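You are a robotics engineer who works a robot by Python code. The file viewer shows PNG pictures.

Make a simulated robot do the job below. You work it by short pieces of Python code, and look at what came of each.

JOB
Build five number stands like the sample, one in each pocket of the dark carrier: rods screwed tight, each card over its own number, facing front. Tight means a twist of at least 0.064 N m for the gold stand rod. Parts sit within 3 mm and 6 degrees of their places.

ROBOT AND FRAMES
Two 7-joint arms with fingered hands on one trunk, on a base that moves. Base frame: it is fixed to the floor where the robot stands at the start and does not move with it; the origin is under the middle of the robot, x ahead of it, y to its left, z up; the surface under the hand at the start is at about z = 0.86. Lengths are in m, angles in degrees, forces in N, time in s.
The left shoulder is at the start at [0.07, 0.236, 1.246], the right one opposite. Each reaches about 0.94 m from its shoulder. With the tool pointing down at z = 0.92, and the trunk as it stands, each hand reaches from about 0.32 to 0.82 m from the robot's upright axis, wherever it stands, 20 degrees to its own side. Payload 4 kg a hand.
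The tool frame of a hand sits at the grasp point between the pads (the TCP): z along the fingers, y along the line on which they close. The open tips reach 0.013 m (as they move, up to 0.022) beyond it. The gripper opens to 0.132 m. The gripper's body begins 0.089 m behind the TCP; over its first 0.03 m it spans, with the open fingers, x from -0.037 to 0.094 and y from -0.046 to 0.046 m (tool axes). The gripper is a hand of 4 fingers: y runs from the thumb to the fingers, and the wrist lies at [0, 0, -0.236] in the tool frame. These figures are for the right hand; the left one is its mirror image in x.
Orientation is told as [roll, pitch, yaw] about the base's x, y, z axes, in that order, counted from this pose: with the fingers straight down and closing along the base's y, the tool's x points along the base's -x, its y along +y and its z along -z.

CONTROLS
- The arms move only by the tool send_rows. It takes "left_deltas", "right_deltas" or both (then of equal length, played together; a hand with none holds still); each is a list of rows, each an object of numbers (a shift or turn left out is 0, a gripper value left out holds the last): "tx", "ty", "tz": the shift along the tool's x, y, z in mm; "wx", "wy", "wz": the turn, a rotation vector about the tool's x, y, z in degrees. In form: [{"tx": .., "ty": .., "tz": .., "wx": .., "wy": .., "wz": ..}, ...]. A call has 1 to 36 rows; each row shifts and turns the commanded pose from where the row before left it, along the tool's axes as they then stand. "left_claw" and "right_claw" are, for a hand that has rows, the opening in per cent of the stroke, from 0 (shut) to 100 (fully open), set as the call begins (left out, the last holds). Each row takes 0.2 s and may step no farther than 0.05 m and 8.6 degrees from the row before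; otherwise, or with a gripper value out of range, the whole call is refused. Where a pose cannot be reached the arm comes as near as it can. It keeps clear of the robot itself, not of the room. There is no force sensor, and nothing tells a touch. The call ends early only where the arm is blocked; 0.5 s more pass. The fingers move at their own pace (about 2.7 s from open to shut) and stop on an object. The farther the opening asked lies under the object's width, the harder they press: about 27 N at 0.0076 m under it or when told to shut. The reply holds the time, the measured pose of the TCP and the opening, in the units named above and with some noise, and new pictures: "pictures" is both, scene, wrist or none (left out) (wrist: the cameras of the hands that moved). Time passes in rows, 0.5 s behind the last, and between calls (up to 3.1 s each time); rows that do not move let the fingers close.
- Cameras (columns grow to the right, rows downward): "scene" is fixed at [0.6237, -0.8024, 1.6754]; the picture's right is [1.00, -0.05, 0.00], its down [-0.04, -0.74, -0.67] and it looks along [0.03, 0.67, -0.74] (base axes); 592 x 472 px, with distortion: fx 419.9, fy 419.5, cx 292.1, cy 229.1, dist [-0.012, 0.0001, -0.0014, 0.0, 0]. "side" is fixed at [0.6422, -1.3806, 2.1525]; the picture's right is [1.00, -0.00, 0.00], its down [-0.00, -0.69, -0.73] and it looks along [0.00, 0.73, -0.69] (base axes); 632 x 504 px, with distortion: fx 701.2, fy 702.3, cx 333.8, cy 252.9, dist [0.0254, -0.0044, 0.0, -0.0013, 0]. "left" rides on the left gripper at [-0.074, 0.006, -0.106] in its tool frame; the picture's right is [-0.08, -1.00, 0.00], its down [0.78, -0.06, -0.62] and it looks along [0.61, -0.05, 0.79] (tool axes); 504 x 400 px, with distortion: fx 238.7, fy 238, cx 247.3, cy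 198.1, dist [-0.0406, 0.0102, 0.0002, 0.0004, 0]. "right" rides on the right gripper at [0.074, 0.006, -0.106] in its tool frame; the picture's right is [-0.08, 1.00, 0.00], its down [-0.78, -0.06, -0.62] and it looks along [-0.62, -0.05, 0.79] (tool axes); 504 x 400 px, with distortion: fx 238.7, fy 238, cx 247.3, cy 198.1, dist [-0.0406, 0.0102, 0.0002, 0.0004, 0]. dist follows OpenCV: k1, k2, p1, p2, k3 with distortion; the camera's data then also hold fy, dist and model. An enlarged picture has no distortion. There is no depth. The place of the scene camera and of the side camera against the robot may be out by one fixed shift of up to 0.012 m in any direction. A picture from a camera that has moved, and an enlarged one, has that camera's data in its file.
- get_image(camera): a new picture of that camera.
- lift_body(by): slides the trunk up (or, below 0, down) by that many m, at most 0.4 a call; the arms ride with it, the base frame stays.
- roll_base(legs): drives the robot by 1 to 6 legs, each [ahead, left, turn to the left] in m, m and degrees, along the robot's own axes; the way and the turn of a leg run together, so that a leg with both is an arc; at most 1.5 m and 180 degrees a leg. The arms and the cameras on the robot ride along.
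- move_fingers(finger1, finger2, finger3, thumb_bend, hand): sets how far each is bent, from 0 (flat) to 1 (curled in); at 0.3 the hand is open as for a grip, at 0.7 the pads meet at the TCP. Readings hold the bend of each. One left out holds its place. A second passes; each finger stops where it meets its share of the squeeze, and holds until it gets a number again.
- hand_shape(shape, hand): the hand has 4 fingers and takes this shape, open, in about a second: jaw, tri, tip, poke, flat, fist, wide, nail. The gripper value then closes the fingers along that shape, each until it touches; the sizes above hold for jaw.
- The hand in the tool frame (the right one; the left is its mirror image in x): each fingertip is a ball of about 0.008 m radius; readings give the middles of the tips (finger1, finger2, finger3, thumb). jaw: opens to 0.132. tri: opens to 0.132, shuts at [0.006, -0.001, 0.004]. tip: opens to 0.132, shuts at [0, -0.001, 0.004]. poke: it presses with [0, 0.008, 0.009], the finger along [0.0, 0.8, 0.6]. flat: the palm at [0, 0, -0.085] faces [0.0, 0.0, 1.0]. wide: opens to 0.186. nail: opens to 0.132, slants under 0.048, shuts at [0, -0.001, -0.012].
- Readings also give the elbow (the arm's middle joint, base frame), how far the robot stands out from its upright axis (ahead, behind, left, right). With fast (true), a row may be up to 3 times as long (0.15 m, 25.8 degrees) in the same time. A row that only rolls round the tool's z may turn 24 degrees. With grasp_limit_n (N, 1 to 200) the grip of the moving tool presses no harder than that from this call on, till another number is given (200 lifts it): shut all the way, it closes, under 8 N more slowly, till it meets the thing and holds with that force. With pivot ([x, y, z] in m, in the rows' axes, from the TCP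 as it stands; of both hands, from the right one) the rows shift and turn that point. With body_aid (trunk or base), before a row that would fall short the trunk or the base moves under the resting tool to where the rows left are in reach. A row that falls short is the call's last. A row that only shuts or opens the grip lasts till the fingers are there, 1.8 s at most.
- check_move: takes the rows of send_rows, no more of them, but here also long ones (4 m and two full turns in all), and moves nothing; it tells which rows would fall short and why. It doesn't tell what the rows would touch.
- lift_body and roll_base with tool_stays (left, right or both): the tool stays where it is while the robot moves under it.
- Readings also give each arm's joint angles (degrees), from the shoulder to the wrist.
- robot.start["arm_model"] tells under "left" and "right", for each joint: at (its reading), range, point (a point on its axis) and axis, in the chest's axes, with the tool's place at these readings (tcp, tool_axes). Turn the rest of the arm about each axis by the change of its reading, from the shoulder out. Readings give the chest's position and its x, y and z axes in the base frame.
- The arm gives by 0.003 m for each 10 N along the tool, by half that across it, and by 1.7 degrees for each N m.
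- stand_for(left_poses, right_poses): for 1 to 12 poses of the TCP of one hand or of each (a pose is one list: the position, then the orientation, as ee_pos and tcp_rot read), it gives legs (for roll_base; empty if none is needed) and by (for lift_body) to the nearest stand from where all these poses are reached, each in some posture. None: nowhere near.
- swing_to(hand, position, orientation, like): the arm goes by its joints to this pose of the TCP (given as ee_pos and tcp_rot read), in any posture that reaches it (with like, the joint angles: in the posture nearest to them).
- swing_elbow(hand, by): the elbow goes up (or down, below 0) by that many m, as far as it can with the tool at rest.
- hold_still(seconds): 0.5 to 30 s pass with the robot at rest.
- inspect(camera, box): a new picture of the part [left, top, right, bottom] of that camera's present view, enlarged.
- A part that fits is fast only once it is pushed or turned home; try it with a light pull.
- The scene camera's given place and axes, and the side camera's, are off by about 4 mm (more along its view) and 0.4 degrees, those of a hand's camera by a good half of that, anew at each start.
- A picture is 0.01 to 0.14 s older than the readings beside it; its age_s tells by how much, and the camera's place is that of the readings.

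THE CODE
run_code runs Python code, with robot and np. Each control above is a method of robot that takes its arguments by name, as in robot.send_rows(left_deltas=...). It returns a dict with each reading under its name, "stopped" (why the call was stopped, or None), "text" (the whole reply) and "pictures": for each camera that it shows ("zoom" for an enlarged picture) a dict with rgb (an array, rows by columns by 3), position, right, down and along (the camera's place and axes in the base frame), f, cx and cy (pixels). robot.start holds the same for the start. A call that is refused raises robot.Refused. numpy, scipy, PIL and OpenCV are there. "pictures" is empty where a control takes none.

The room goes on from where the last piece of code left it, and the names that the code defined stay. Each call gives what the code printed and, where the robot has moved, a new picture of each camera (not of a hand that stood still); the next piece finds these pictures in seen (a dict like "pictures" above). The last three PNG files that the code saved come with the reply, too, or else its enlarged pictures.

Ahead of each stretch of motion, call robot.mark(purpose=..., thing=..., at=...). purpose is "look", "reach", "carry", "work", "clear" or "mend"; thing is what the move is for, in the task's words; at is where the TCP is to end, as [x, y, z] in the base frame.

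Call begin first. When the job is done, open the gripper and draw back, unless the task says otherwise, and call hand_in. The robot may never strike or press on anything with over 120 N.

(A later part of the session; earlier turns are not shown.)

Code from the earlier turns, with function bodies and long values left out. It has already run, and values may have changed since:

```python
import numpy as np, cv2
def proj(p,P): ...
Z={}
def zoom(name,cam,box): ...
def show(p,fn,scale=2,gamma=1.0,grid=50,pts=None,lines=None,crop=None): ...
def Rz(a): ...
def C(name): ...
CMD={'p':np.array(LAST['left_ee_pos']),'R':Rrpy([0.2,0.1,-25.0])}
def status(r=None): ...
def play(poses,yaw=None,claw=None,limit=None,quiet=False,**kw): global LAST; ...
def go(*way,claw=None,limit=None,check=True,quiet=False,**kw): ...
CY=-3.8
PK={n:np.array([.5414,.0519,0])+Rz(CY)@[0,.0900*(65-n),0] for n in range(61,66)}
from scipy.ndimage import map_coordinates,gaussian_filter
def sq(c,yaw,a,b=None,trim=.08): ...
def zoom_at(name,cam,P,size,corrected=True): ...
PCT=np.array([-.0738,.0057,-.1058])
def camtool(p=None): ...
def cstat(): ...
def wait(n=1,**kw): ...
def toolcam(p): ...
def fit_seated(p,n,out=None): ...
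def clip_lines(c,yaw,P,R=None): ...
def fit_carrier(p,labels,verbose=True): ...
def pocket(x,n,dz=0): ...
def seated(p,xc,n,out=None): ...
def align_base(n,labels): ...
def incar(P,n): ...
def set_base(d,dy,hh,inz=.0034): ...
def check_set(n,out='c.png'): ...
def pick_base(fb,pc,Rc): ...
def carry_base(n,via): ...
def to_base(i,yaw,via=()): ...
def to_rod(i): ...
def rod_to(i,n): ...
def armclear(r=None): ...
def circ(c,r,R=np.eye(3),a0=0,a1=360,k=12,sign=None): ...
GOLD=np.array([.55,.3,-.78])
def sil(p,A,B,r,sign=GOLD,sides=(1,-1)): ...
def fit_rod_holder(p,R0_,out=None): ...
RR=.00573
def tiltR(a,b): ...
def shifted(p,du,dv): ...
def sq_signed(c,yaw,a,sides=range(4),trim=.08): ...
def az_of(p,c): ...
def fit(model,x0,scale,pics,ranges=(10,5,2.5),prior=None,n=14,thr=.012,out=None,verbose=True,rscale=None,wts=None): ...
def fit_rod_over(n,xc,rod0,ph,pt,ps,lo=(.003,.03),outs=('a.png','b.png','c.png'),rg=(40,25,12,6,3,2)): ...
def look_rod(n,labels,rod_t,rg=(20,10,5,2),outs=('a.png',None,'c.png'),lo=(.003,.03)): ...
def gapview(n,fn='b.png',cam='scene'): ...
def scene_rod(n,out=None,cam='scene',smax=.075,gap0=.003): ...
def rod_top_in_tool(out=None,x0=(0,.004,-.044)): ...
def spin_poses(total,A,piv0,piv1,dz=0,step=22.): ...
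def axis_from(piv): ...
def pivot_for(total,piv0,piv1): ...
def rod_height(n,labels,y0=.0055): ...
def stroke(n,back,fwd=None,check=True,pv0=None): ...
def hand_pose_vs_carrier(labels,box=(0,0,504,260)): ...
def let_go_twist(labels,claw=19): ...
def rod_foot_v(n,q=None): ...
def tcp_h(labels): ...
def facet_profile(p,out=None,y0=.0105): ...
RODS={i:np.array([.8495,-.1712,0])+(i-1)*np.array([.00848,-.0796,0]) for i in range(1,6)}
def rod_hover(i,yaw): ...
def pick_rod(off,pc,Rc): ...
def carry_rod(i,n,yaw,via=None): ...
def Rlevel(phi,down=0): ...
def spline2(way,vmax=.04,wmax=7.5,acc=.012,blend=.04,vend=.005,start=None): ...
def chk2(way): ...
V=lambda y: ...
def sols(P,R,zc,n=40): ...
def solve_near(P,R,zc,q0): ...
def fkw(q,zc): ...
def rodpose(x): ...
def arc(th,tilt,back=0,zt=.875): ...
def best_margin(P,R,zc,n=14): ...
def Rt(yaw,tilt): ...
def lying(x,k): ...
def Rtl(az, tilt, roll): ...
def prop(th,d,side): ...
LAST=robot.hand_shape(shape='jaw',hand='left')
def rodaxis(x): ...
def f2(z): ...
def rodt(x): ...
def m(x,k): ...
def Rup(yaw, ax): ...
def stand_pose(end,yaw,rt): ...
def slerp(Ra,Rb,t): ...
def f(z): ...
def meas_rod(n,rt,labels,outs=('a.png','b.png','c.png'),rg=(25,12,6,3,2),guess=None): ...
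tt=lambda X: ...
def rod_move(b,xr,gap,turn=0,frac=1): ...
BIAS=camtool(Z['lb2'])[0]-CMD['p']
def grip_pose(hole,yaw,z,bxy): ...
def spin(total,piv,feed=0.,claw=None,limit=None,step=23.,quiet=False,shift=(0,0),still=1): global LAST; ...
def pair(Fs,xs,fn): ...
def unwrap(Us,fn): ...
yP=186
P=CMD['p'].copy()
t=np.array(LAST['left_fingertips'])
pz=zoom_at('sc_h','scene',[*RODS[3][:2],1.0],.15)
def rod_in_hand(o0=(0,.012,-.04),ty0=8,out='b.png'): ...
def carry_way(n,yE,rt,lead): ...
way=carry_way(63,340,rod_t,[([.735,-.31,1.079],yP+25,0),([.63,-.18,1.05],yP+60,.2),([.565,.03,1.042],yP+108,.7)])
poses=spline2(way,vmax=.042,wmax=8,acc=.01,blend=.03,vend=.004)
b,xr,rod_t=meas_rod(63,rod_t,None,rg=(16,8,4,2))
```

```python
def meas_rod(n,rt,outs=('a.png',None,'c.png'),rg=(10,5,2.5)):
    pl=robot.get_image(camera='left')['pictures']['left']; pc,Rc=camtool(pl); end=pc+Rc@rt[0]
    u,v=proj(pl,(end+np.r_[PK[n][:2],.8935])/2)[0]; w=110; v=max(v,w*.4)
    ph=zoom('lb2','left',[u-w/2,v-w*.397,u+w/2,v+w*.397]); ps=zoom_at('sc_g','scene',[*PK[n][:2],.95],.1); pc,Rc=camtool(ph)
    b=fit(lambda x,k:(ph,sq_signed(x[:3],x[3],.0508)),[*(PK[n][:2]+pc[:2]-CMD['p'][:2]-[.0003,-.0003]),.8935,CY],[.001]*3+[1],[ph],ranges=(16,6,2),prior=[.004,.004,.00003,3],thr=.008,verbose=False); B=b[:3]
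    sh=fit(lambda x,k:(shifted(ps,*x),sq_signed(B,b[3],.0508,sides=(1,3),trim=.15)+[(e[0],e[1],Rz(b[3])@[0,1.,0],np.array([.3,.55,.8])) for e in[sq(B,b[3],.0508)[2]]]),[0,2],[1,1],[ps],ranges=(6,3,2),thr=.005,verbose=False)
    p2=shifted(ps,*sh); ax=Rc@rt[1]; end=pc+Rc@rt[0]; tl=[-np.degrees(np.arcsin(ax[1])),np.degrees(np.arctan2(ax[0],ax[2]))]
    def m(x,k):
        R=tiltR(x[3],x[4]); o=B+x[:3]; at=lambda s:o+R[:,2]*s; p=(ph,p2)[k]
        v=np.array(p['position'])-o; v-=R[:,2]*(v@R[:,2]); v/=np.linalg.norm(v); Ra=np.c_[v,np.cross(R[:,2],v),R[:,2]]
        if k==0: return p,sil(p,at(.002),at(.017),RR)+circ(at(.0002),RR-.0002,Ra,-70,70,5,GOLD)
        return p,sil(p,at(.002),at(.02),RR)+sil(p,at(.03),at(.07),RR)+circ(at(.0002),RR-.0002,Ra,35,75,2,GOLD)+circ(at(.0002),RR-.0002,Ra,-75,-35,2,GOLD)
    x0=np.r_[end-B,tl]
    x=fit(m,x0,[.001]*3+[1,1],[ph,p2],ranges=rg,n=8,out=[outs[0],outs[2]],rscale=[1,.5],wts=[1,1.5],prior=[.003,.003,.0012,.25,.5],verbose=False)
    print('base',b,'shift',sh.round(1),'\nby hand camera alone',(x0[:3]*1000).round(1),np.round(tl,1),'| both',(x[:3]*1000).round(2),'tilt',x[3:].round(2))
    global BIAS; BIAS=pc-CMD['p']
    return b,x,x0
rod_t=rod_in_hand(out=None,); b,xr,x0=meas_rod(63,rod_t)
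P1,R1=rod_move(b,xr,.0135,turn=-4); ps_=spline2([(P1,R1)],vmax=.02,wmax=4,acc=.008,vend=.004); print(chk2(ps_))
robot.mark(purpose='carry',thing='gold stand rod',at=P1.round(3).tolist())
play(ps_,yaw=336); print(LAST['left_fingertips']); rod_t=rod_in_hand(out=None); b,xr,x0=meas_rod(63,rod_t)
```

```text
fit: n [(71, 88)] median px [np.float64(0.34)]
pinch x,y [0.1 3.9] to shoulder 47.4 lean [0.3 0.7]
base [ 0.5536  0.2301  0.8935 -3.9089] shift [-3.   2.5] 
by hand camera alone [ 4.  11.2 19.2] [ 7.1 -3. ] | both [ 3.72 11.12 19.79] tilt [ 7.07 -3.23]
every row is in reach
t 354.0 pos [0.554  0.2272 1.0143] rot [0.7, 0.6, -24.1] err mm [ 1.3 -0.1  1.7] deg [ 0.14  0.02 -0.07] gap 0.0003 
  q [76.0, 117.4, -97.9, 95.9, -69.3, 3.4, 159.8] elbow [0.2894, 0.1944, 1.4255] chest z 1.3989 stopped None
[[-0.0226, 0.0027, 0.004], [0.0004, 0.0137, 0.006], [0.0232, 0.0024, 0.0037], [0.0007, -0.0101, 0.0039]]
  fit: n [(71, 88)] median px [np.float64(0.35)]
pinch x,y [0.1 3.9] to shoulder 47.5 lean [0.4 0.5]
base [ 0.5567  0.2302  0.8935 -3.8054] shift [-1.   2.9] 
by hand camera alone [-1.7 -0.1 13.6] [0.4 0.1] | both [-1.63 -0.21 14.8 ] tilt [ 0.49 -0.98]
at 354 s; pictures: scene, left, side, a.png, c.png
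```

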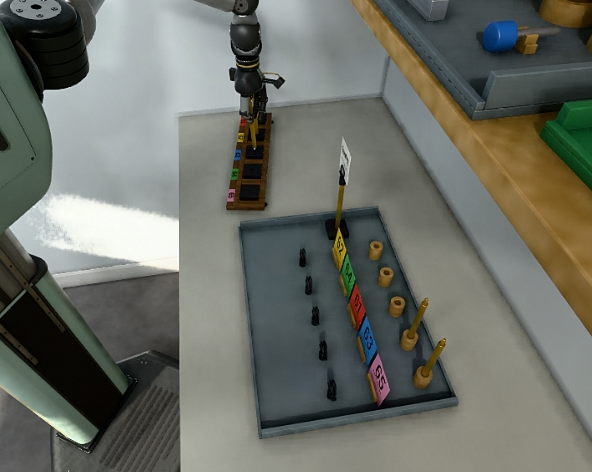

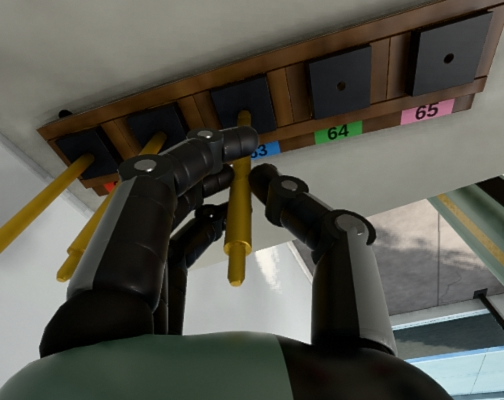

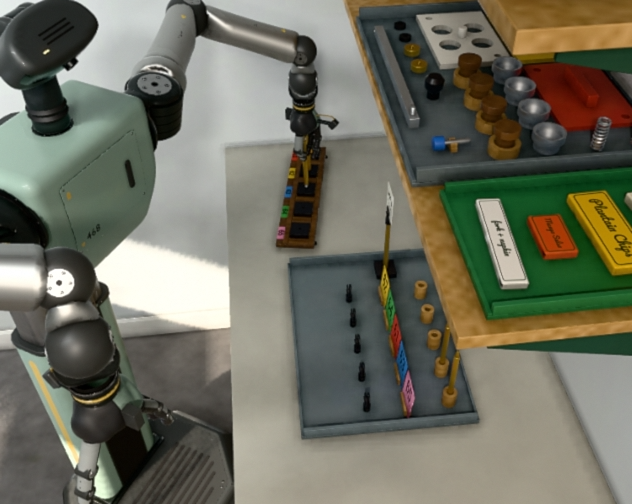

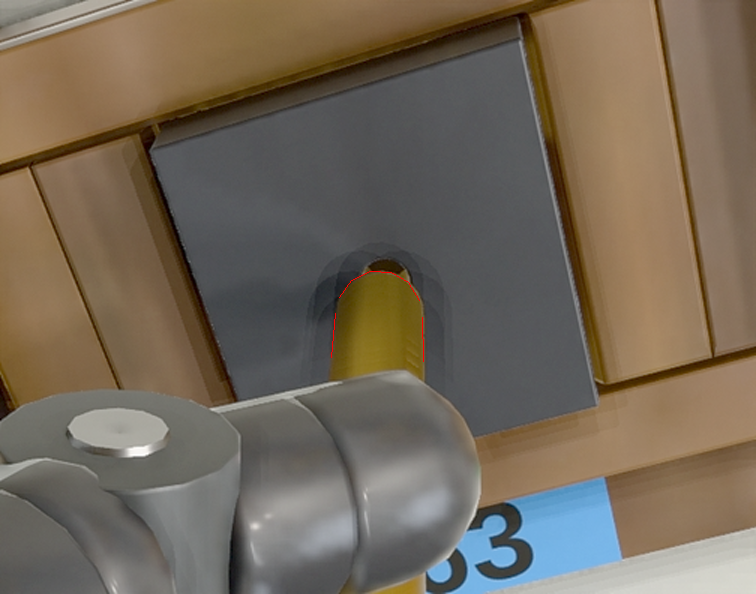

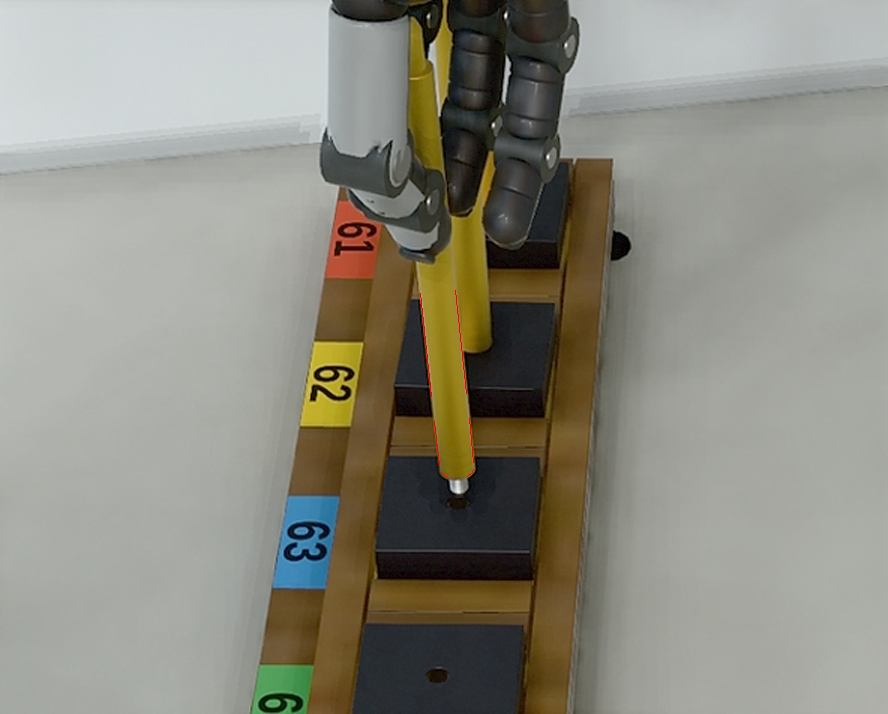

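```python
ph=Z['lb2']; pc,Rc=camtool(ph)
for B0 in([.5540,.2305],[.5567,.2302]):
    print(fit(lambda x,k:(ph,sq_signed(x[:3],x[3],.0508)),[*B0,.8935,CY],[.001]*3+[1],[ph],ranges=(5,2),prior=[.004,.004,.00003,3],thr=.008))
show(ph,'a.png',scale=2,gamma=.6,grid=0,lines=[np.array(e[:2]) for e in sq(b[:3],b[3],.0508)+circ(b[:3],.00375)])
q=C('sc_g'); u,v=proj(q,[*PK[63][:2],.9])[0].astype(int); show(q,'c.png',scale=6,gamma=.55,grid=0,crop=(u-65,v-60,u+65,v+60))
```

```text
  fit: n [(35, 56)] median px [np.float64(0.1)]
[ 0.5542  0.2304  0.8935 -3.9554]
  fit: n [(35, 56)] median px [np.float64(0.1)]
[ 0.5567  0.2302  0.8935 -3.7975]
at 354 s; pictures: a.png, c.png
```

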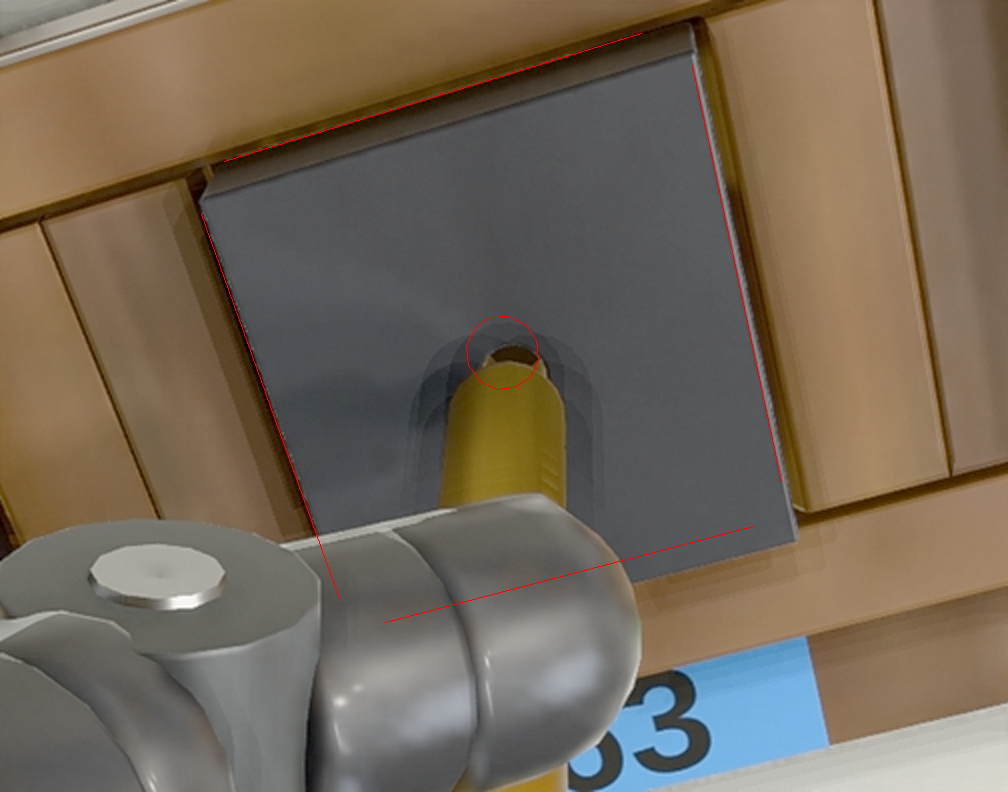

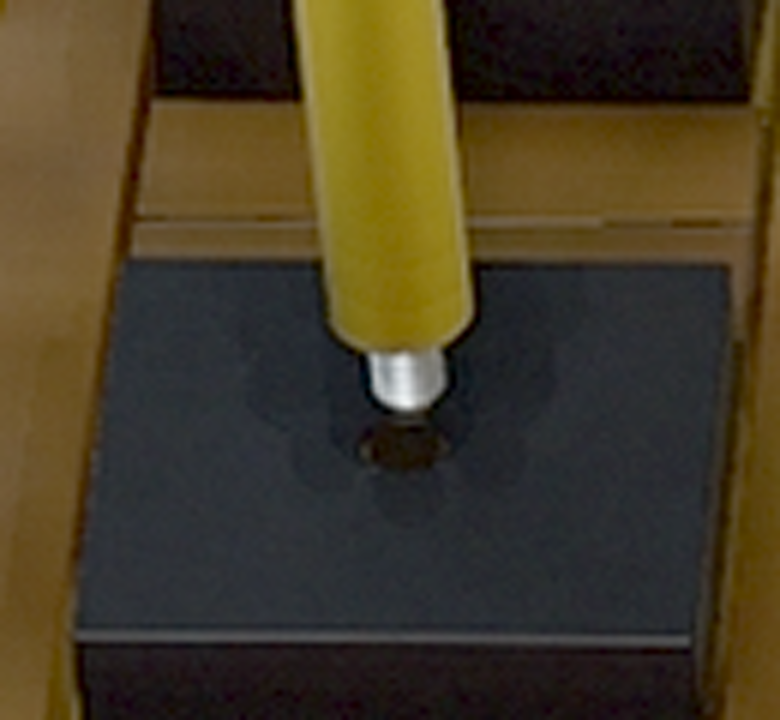

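```python
def outline_sides(p,B,yaw,tol=.004):
    v=Rz(-yaw)@(np.array(p['position'])-B); return [i for i,d in enumerate([v[1],v[0],-v[1],-v[0]]) if d<.0254+tol]
def meas_rod(n,rt,outs=('a.png',None,'c.png'),rg=(10,5,2.5)):
    pl=robot.get_image(camera='left')['pictures']['left']; pc,Rc=camtool(pl); end=pc+Rc@rt[0]
    u,v=proj(pl,(end+np.r_[PK[n][:2],.8935])/2)[0]; w=110; v=max(v,w*.4)
    ph=zoom('lb2','left',[u-w/2,v-w*.397,u+w/2,v+w*.397]); ps=zoom_at('sc_g','scene',[*PK[n][:2],.95],.1); pc,Rc=camtool(ph)
    B0=np.r_[PK[n][:2]+[.0003,-.0009],.8935]; sd=outline_sides(ph,B0,CY,.008)
    b=fit(lambda x,k:(ph,sq_signed(x[:3],x[3],.0508,sides=sd)),[*B0,CY],[.001]*3+[1],[ph],ranges=(14,6,2),prior=[.004,.004,.00003,3],thr=.008,verbose=False,n=20); B=b[:3]
    eb=lambda:sq_signed(B,b[3],.0508,sides=(3,),trim=.1)+[(e[0],e[1],Rz(b[3])@[0,1.,0],np.array([.3,.55,.8])) for e in[sq(B,b[3],.0508)[2]]]
    sh=fit(lambda x,k:(shifted(ps,*x),eb()),[-1,2],[1,1],[ps],ranges=(6,3,2),thr=.005,verbose=False)
    p2=shifted(ps,*sh); ax=Rc@rt[1]; end=pc+Rc@rt[0]; tl=[-np.degrees(np.arcsin(ax[1])),np.degrees(np.arctan2(ax[0],ax[2]))]
    def m(x,k):
        R=tiltR(x[3],x[4]); o=B+x[:3]; at=lambda s:o+R[:,2]*s; p=(ph,p2)[k]
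        v=np.array(p['position'])-o; v-=R[:,2]*(v@R[:,2]); v/=np.linalg.norm(v); Ra=np.c_[v,np.cross(R[:,2],v),R[:,2]]
        if k==0: return p,sil(p,at(.002),at(.017),RR)+circ(at(.0002),RR-.0002,Ra,-70,70,5,GOLD)
        return p,sil(p,at(.002),at(.02),RR)+sil(p,at(.03),at(.07),RR)+circ(at(.0002),RR-.0002,Ra,35,75,2,GOLD)+circ(at(.0002),RR-.0002,Ra,-75,-35,2,GOLD)
    x0=np.r_[end-B,tl]
    x=fit(m,x0,[.001]*3+[1,1],[ph,p2],ranges=rg,n=8,rscale=[1,.5],wts=[1,1.5],prior=[.003,.003,.0012,.25,.5],verbose=False)
    ex=sq(B,b[3],.0508)+circ(B,.00375)
    if outs[0]: show(ph,outs[0],scale=1.5,gamma=.6,grid=0,lines=[np.array(e[:2]) for e in ex+m(x,0)[1]])
    if outs[2]: u,v=proj(p2,B+[0,0,.008])[0].astype(int); show(p2,outs[2],scale=5,gamma=.55,grid=0,crop=(u-65,v-60,u+65,v+60),lines=[np.array(e[:2]) for e in ex+m(x,1)[1]])
    print('base',b,sd,'shift',sh.round(1),'\nby hand camera alone',(x0[:3]*1000).round(1),np.round(tl,1),'| both',(x[:3]*1000).round(2),'tilt',x[3:].round(2))
    global BIAS; BIAS=pc-CMD['p']
    return b,x,x0
b,xr,x0=meas_rod(63,rod_t)
```

```text
base [ 0.5535  0.2306  0.8935 -2.7551] [0, 2, 3] shift [-2.8  3. ] 
by hand camera alone [ 1.5 -0.5 13.6] [0.4 0.1] | both [ 1.75 -0.66 15.21] tilt [ 0.51 -0.87]
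at 354 s; pictures: a.png, c.png
```

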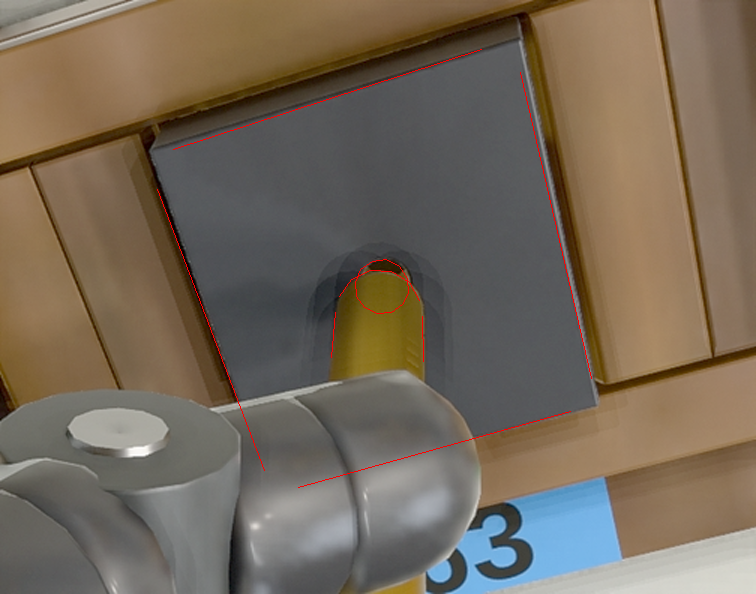

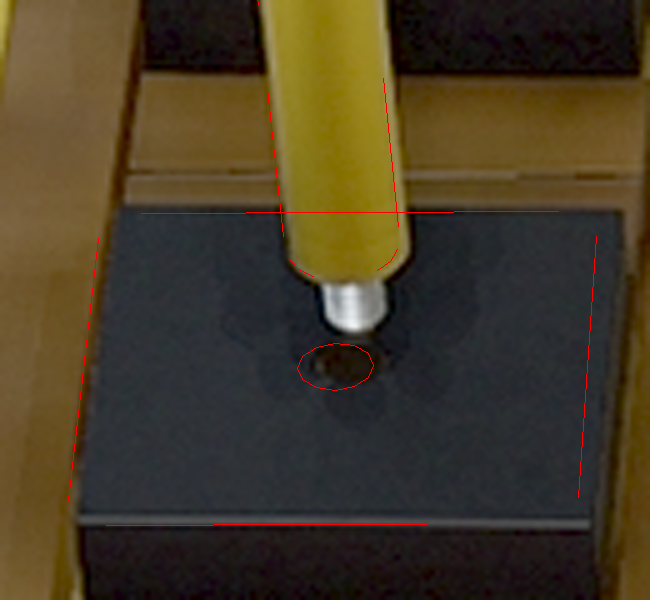

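```python
xr=np.array([.0011,-.0002,.0142,.45,-.3])
robot.mark(purpose='work',thing='gold stand rod',at=[.553,.227,1.002])
seq=[rod_move(b,xr,g) for g in(.012,.0095,.007,.0045,.003)]
play(seq); print(LAST['left_fingertips']); rod_t=rod_in_hand(out=None); scene_rod(63,out='b.png'); b,xr,x0=meas_rod(63,rod_t,outs=('a.png',None,None))
```

```text
t 355.5 pos [0.5557 0.2272 1.0048] rot [0.2, 0.4, -24.2] err mm [ 3.5 -1.1  3.4] deg [ 0.05 -0.26 -0.16] gap 0.0004 
  q [76.0, 116.7, -99.8, 94.8, -67.4, 4.0, 159.4] elbow [0.2941, 0.1945, 1.4242] chest z 1.4002 stopped None
[[-0.0226, 0.0027, 0.004], [0.0002, 0.0147, 0.005], [0.0232, 0.0024, 0.0037], [-0.0004, -0.0087, 0.0045]]
  fit: n [(73, 88)] median px [np.float64(0.34)]
pinch x,y [0.1 4.2] to shoulder 48.4 lean [-1.   0.5]
stand 63 base xy mm [-0.6 -3.4] yaw -3.5 | rod dx 1.57 gap 4.46 lean x -0.7
base [ 0.5543  0.2308  0.8935 -3.814 ] [0, 2, 3] shift [-4.3  3.2] 
by hand camera alone [-0.1 -0.2  4.6] [0.3 1.3] | both [ 0.83 -0.67  5.55] tilt [0.34 0.92]
at 355 s; pictures: scene, left, side, b.png, a.png
```

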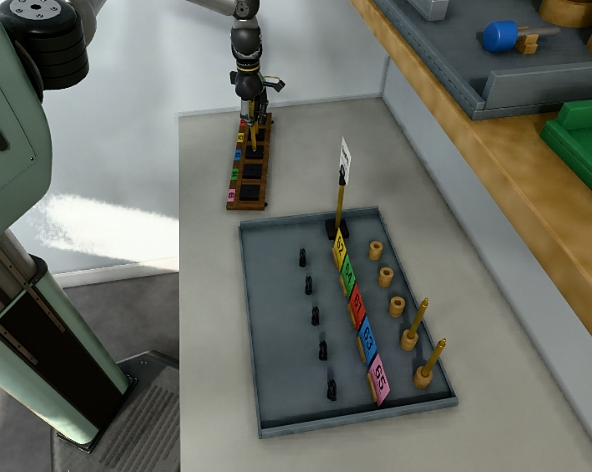

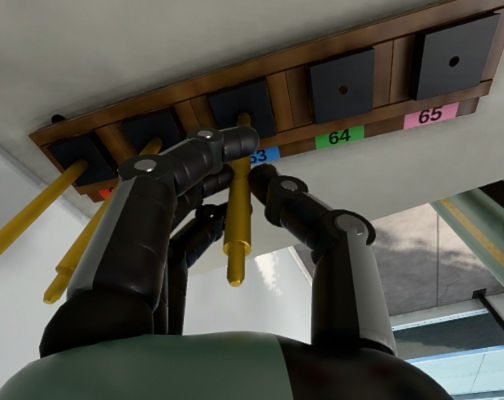

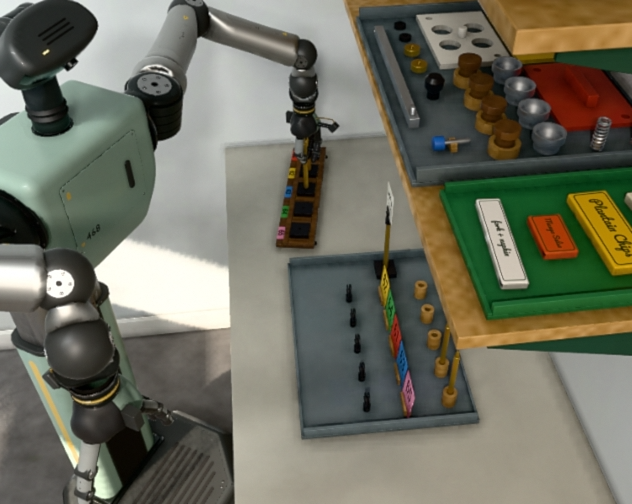

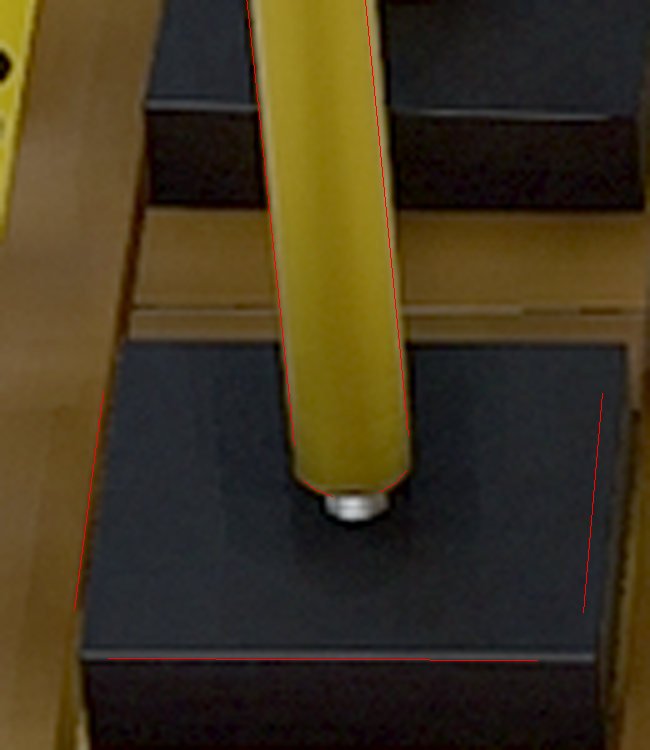

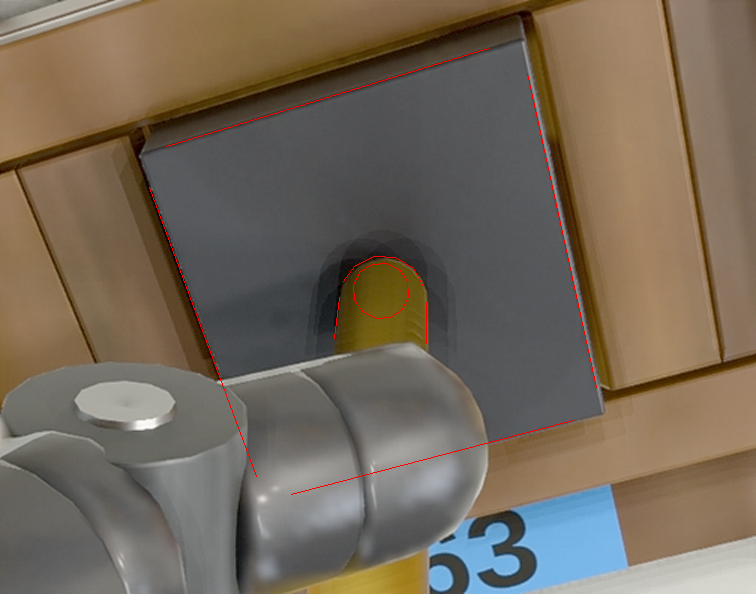

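```python
print(LAST["left joints allow a turn about the tool's z of"])
P=CMD['p']
for tot in(360,375,390,405):
    print(tot,chk2([(P,V(336-tot*k/12)) for k in range(1,13)]))
print(chk2([(P,V(336+k*5)) for k in range(1,6)]))
```

```text
[350.0, -10.0]
360 every row is in reach
375 every row is in reach
390 every row is in reach
405 row 12 (row 12: joint 1, 7 at its end (1 is at the shoulder); short by 0.002 m and 13.0 degrees; another posture of the arm reaches the last pose; with body_aid the robot
row 5 (row 5: joint 5, 7 at its end (1 is at the shoulder); short by 0.001 m and 5.0 degrees; another posture of the arm reaches the last pose; with body_aid the robot lo
at 355 s; pictures: scene, side
```

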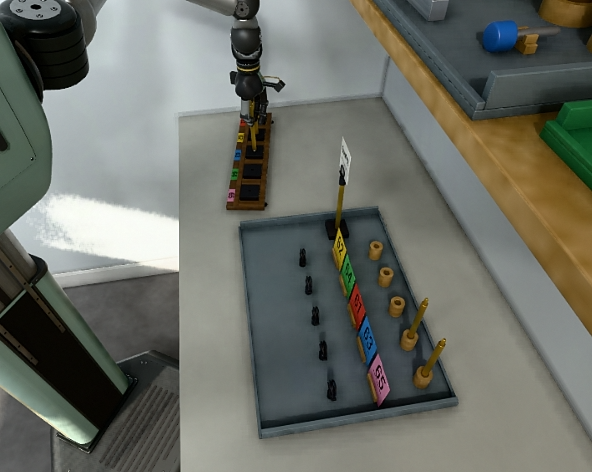

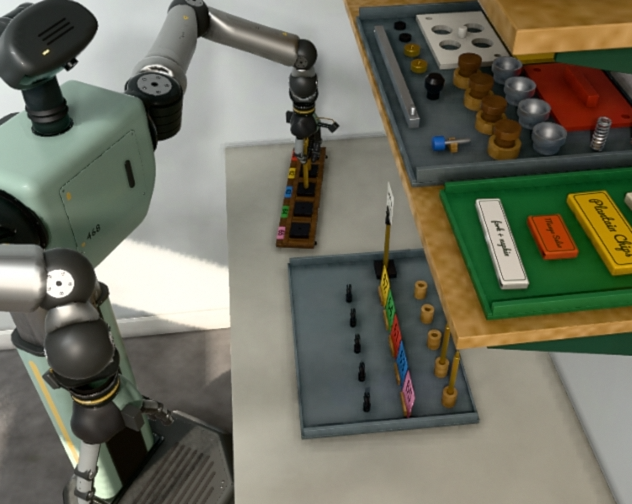

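```python
PV=np.array([0,.0044]); Rv=V(336)
pin=CMD['p']+CMD['R']@[0,.0042,.0045]+[-.0018,.0003,-.001]
play([(pin-Rv@[0,.0044,.0045],Rv)],yaw=336,quiet=True)
spin(375,PV,feed=.001); status(); armclear(); scene_rod(63,out='b.png'); rod_in_hand(out=None)
```

```text
spin 375 rows 18 dt 4.4 J7 -172.5 tips [0.0, 0.0152, -0.0078]
t 360.6 pos [0.5532 0.227  1.0038] rot [0.2, 0.1, -38.9] err mm [ 3.9 -2.1  4.4] deg [ 0.22 -0.05  0.1 ] gap 0.0002 
  q [-36.4, 128.6, -67.9, 100.5, 19.6, 20.0, -172.5] elbow [0.5069, 0.0598, 1.5497] chest z 1.4007 stopped None
  elbow [0.508 0.06  1.55 ] j5 [0.531 0.211 1.313] axis to shelf 0.144
stand 63 base xy mm [-0.3 -2.1] yaw -4.3 | rod dx 0.71 gap 3.61 lean x -0.39
  fit: n [(64, 88)] median px [np.float64(0.31)]
pinch x,y [0.1 5.4] to shoulder 48.3 lean [-1.1  0.8]
at 361 s; pictures: scene, left, side, b.png
```

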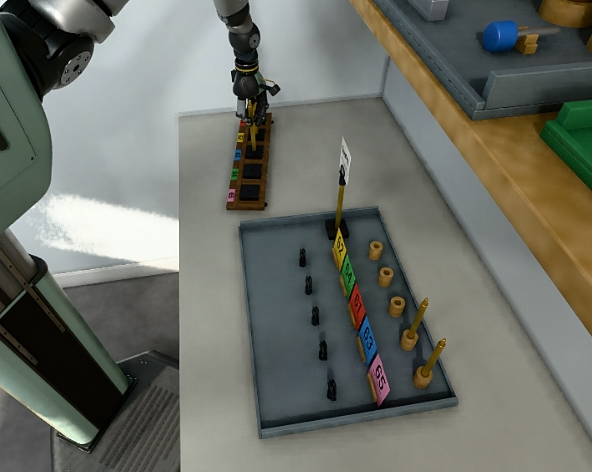

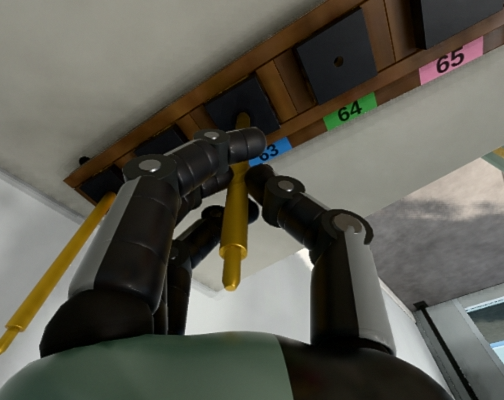

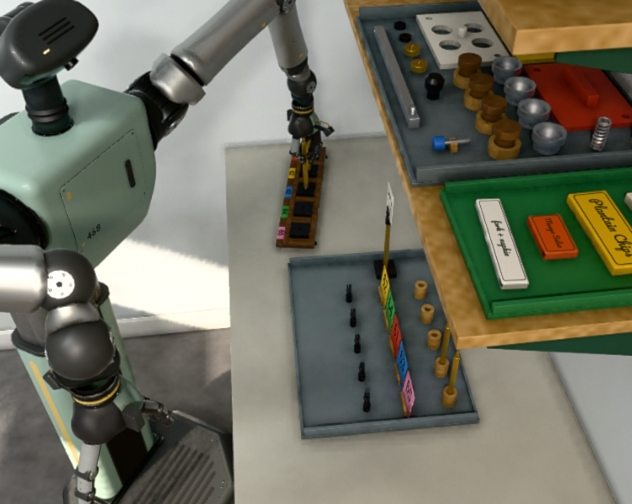

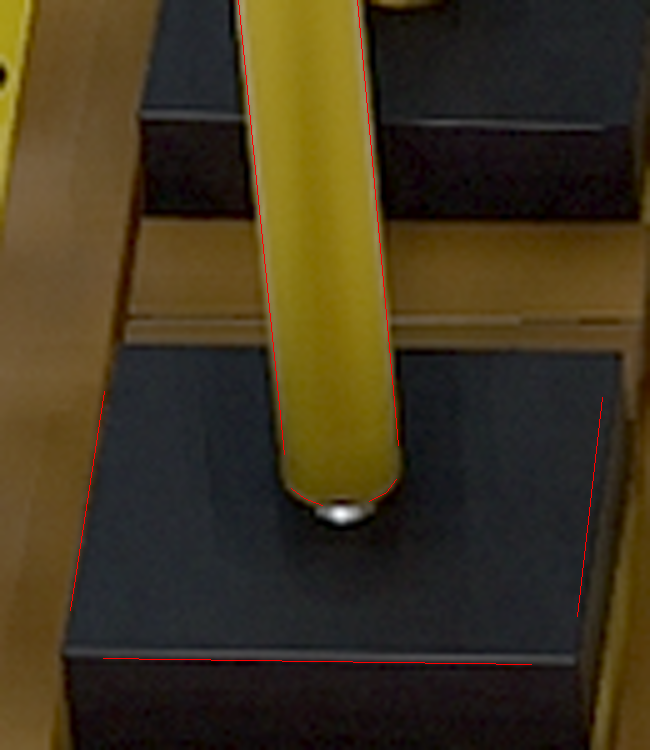

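```python
PV=np.array([0,.0047])
spin(-378,PV,feed=-.0005,claw=19,limit=27); print('standing free'); scene_rod(63); print(rod_top_in_tool(x0=(0,.0047,-.044)))
spin(372,PV,feed=.0015,claw=2); scene_rod(63)
stroke(63,372); status()
```

```text
spin -378 rows 19 dt 5.3 J7 170.6 tips [0.02, 0.0209, -0.0223]
standing free
stand 63 base xy mm [-0.4 -3. ] yaw -3.9 | rod dx 0.95 gap 3.66 lean x 0.26
[ 0.0004  0.0041 -0.0455  0.1208]
spin 372 rows 19 dt 5.5 J7 -168.1 tips [0.0074, 0.0144, -0.0129]
stand 63 base xy mm [-0.5 -2.9] yaw -4.3 | rod dx 0.58 gap 2.87 lean x 0.38
spin -372 rows 19 dt 5.3 J7 171.3 tips [0.0201, 0.0206, -0.0219]
spin 372 rows 19 dt 5.3 J7 -168.2 tips [0.0044, 0.0155, -0.0097]
stand 63 base xy mm [-0.4 -2.6] yaw -4.2 | rod dx 0.7 gap 1.42 lean x -0.42
t 382.0 pos [0.5507 0.2282 0.9974] rot [0.1, 0.0, -33.1] err mm [ 1.  -0.6  0. ] deg [ 0.08 -0.05 -0.1 ] gap 0.0047 
  q [-33.9, 127.6, -67.6, 100.6, 16.4, 20.1, -168.2] elbow [0.5012, 0.0673, 1.5485] chest z 1.4005 stopped None
at 382 s; pictures: scene, left, side, 925_zoom.png, 928_zoom.png, 932_zoom.png
```

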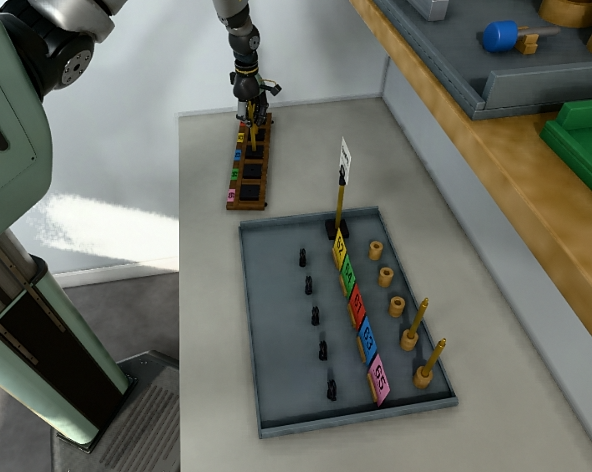

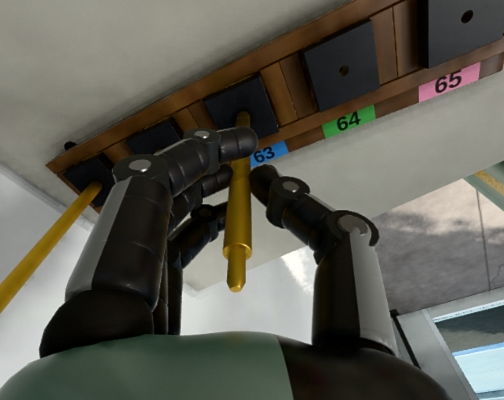

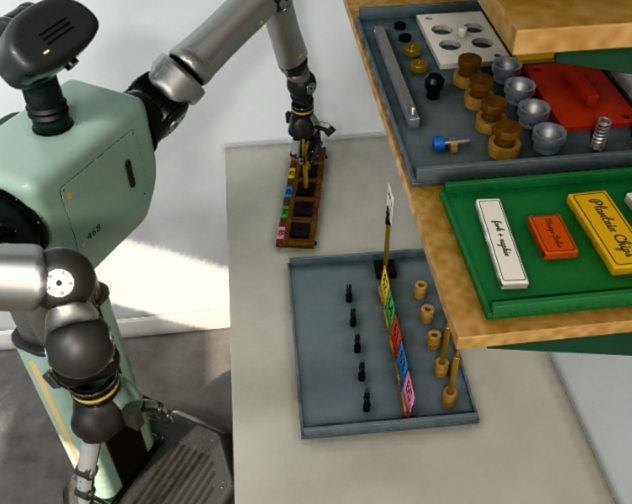

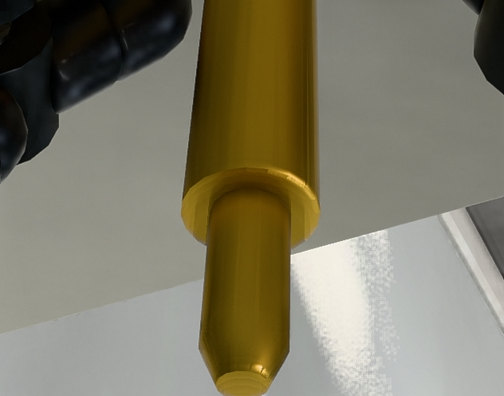

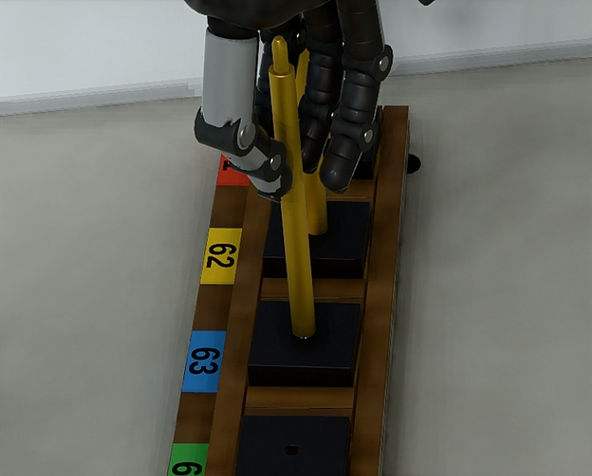

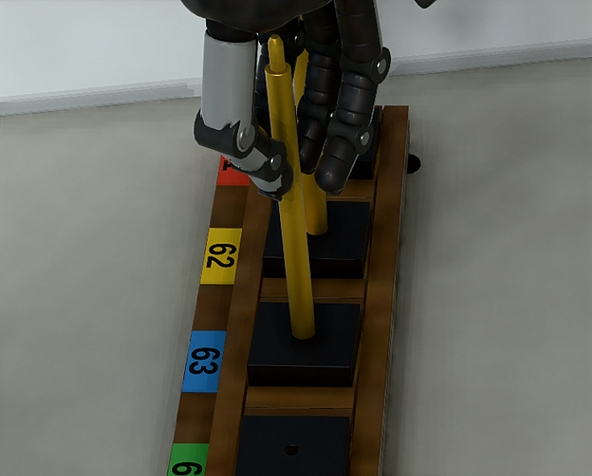

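```python
spin(-372,PV,feed=-.0005,claw=19); spin(280,PV,feed=.0013,claw=2); scene_rod(63)
def firm(n):
    P=CMD['p'].copy(); R=CMD['R']
    play([(P+R@[0,-dy,dz],R) for dy,dz in((.0005,0),(.0015,.0002),(.0028,.0004),(.004,.0006),(.0048,.0008),(.0048,.0008))],claw=0,limit=27,quiet=True)
    print(LAST['left_fingertips']); scene_rod(n); F=zoom('fa','left',[180,220,264,287]); x,U=facet_profile(F); print('shoulder in tool',x); return F,x,U
F0,x0_,U0=firm(63)
```

```text
spin -372 rows 19 dt 5.3 J7 171.2 tips [0.0198, 0.0206, -0.0219]
spin 280 rows 15 dt 4.3 J7 -86.8 tips [0.0079, 0.0162, -0.009]
stand 63 base xy mm [-0.5 -2.9] yaw -4.3 | rod dx 1.08 gap 1.18 lean x 0.12
[[-0.0238, -0.0033, -0.0012], [-0.0003, 0.0176, 0.0052], [0.023, -0.0053, -0.0014], [-0.0004, -0.005, 0.0012]]
stand 63 base xy mm [-0.4 -3.1] yaw -4.4 | rod dx 1.01 gap 1.24 lean x 0.08
shoulder in tool [ 0.0013  0.0081 -0.0467]
at 393 s; pictures: scene, left, side, 937_zoom.png, 940_zoom.png, 941_zoom.png
```

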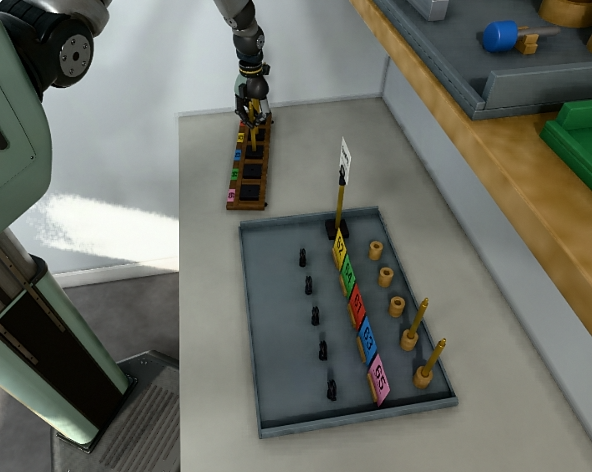

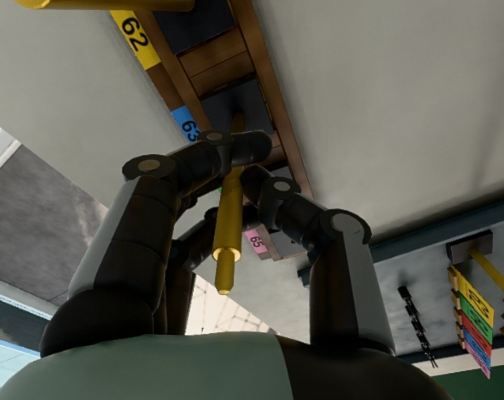

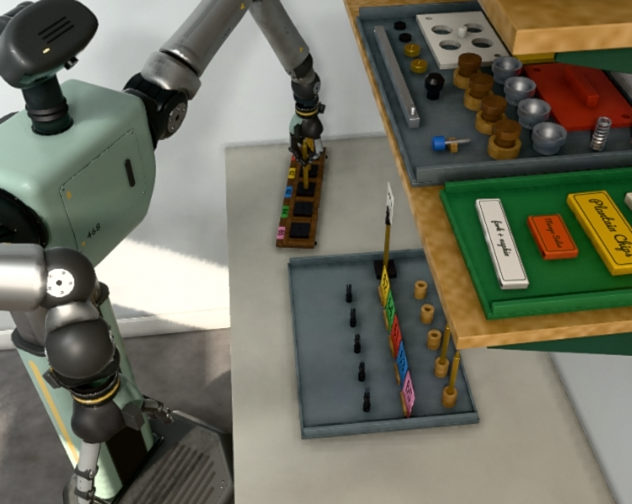

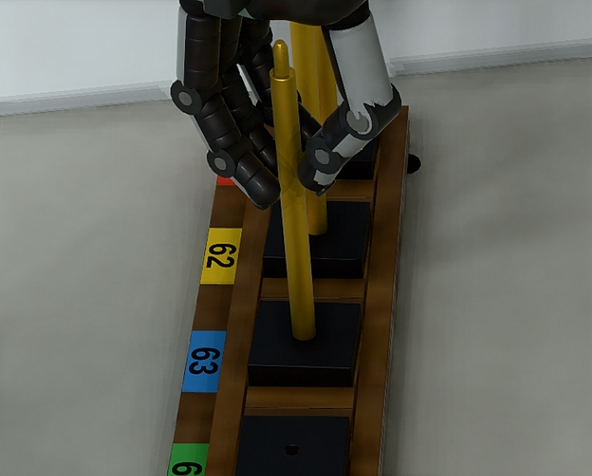

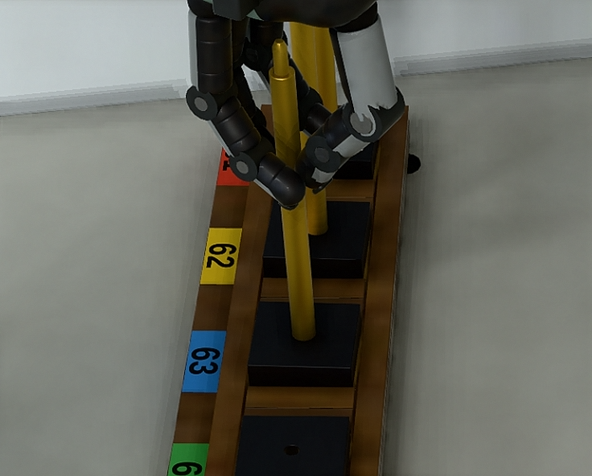

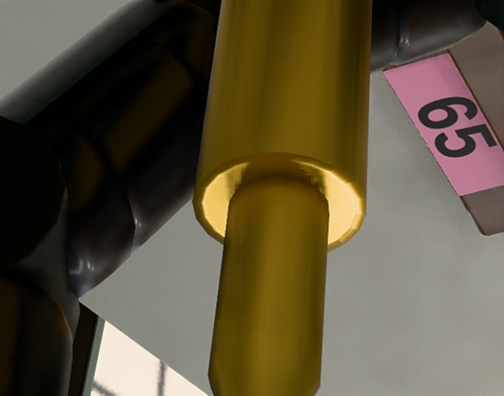

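```python
def tight_turn(n,deg,pv,prev):
    spin(deg,pv,step=10,feed=.0002); scene_rod(n); print(LAST['left_fingertips'])
    F=zoom('fb','left',[180,220,264,287]); x,U=facet_profile(F); print('shoulder in tool',x); pair([prev[0],F],[prev[1],x],'a.png'); unwrap([prev[2],U],'b.png'); return F,x,U
S1=tight_turn(63,63,[0,.0087],(F0,x0_,U0))
```

```text
spin 63 rows 7 dt 1.9 J7 -142.0 tips [-0.0035, 0.0176, -0.0036]
stand 63 base xy mm [-0.4 -2.8] yaw -4.3 | rod dx 1.04 gap 0.77 lean x -0.26
[[-0.0232, -0.0035, 0.0003], [-0.0003, 0.0176, 0.0052], [0.0231, -0.0062, -0.0004], [-0.0006, -0.0036, 0.0019]]
shoulder in tool [ 0.0014  0.0082 -0.047 ]
at 395 s; pictures: scene, left, side, a.png, b.png
```

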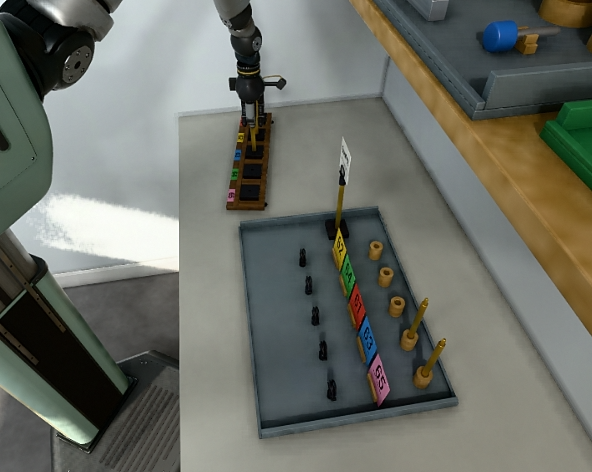

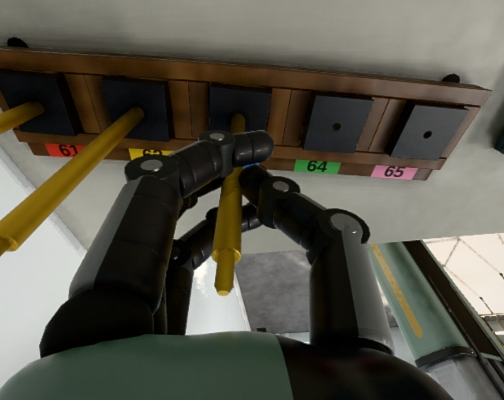

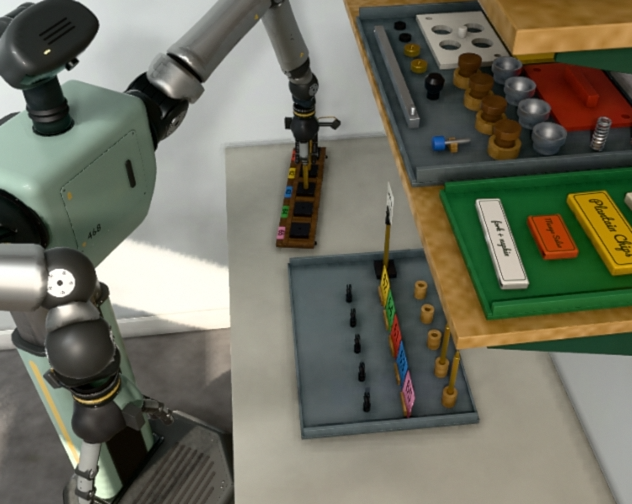

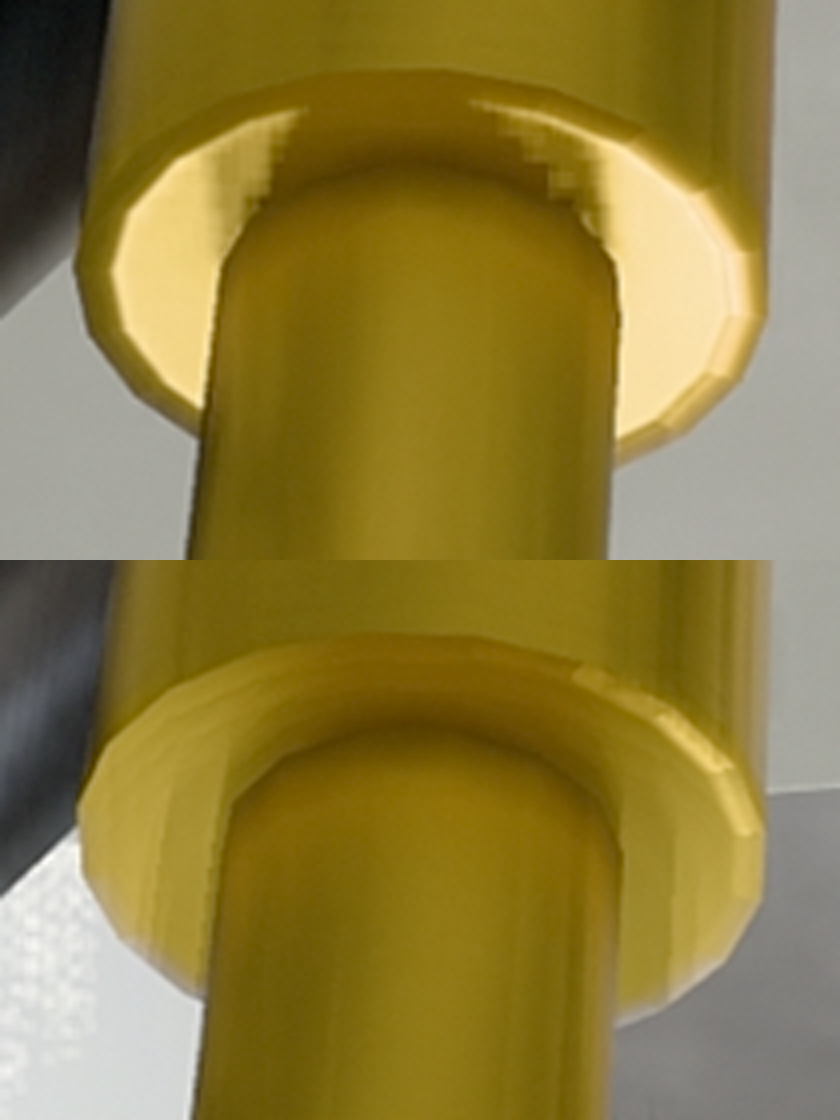

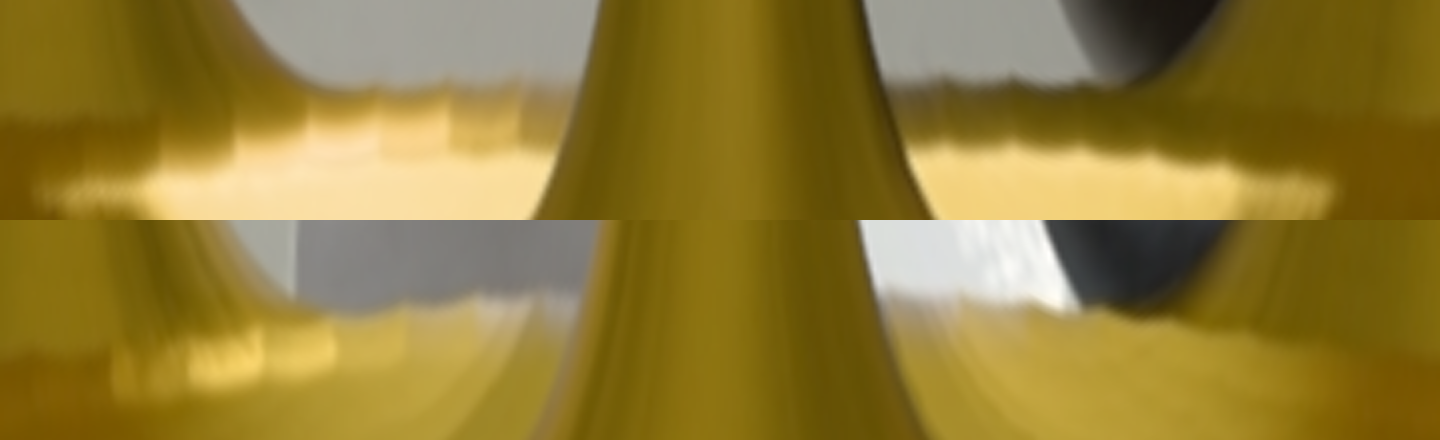

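```python
S2=tight_turn(63,27,[0,.009],S1); print(LAST['left_bend'])
```

```text
spin 27 rows 4 dt 1.3 J7 -166.5 tips [-0.0008, 0.0151, -0.0065]
stand 63 base xy mm [-0.3 -1.8] yaw -4.0 | rod dx 0.16 gap 1.06 lean x -2.06
[[-0.0234, -0.0008, 0.0019], [0.0003, 0.0151, 0.0059], [0.0231, -0.0017, 0.0006], [-0.0003, -0.0065, 0.0032]]
shoulder in tool [-0.      0.008  -0.0447]
[0.74, 0.65, 0.75, 0.7]
at 396 s; pictures: scene, left, side, a.png, b.png
```

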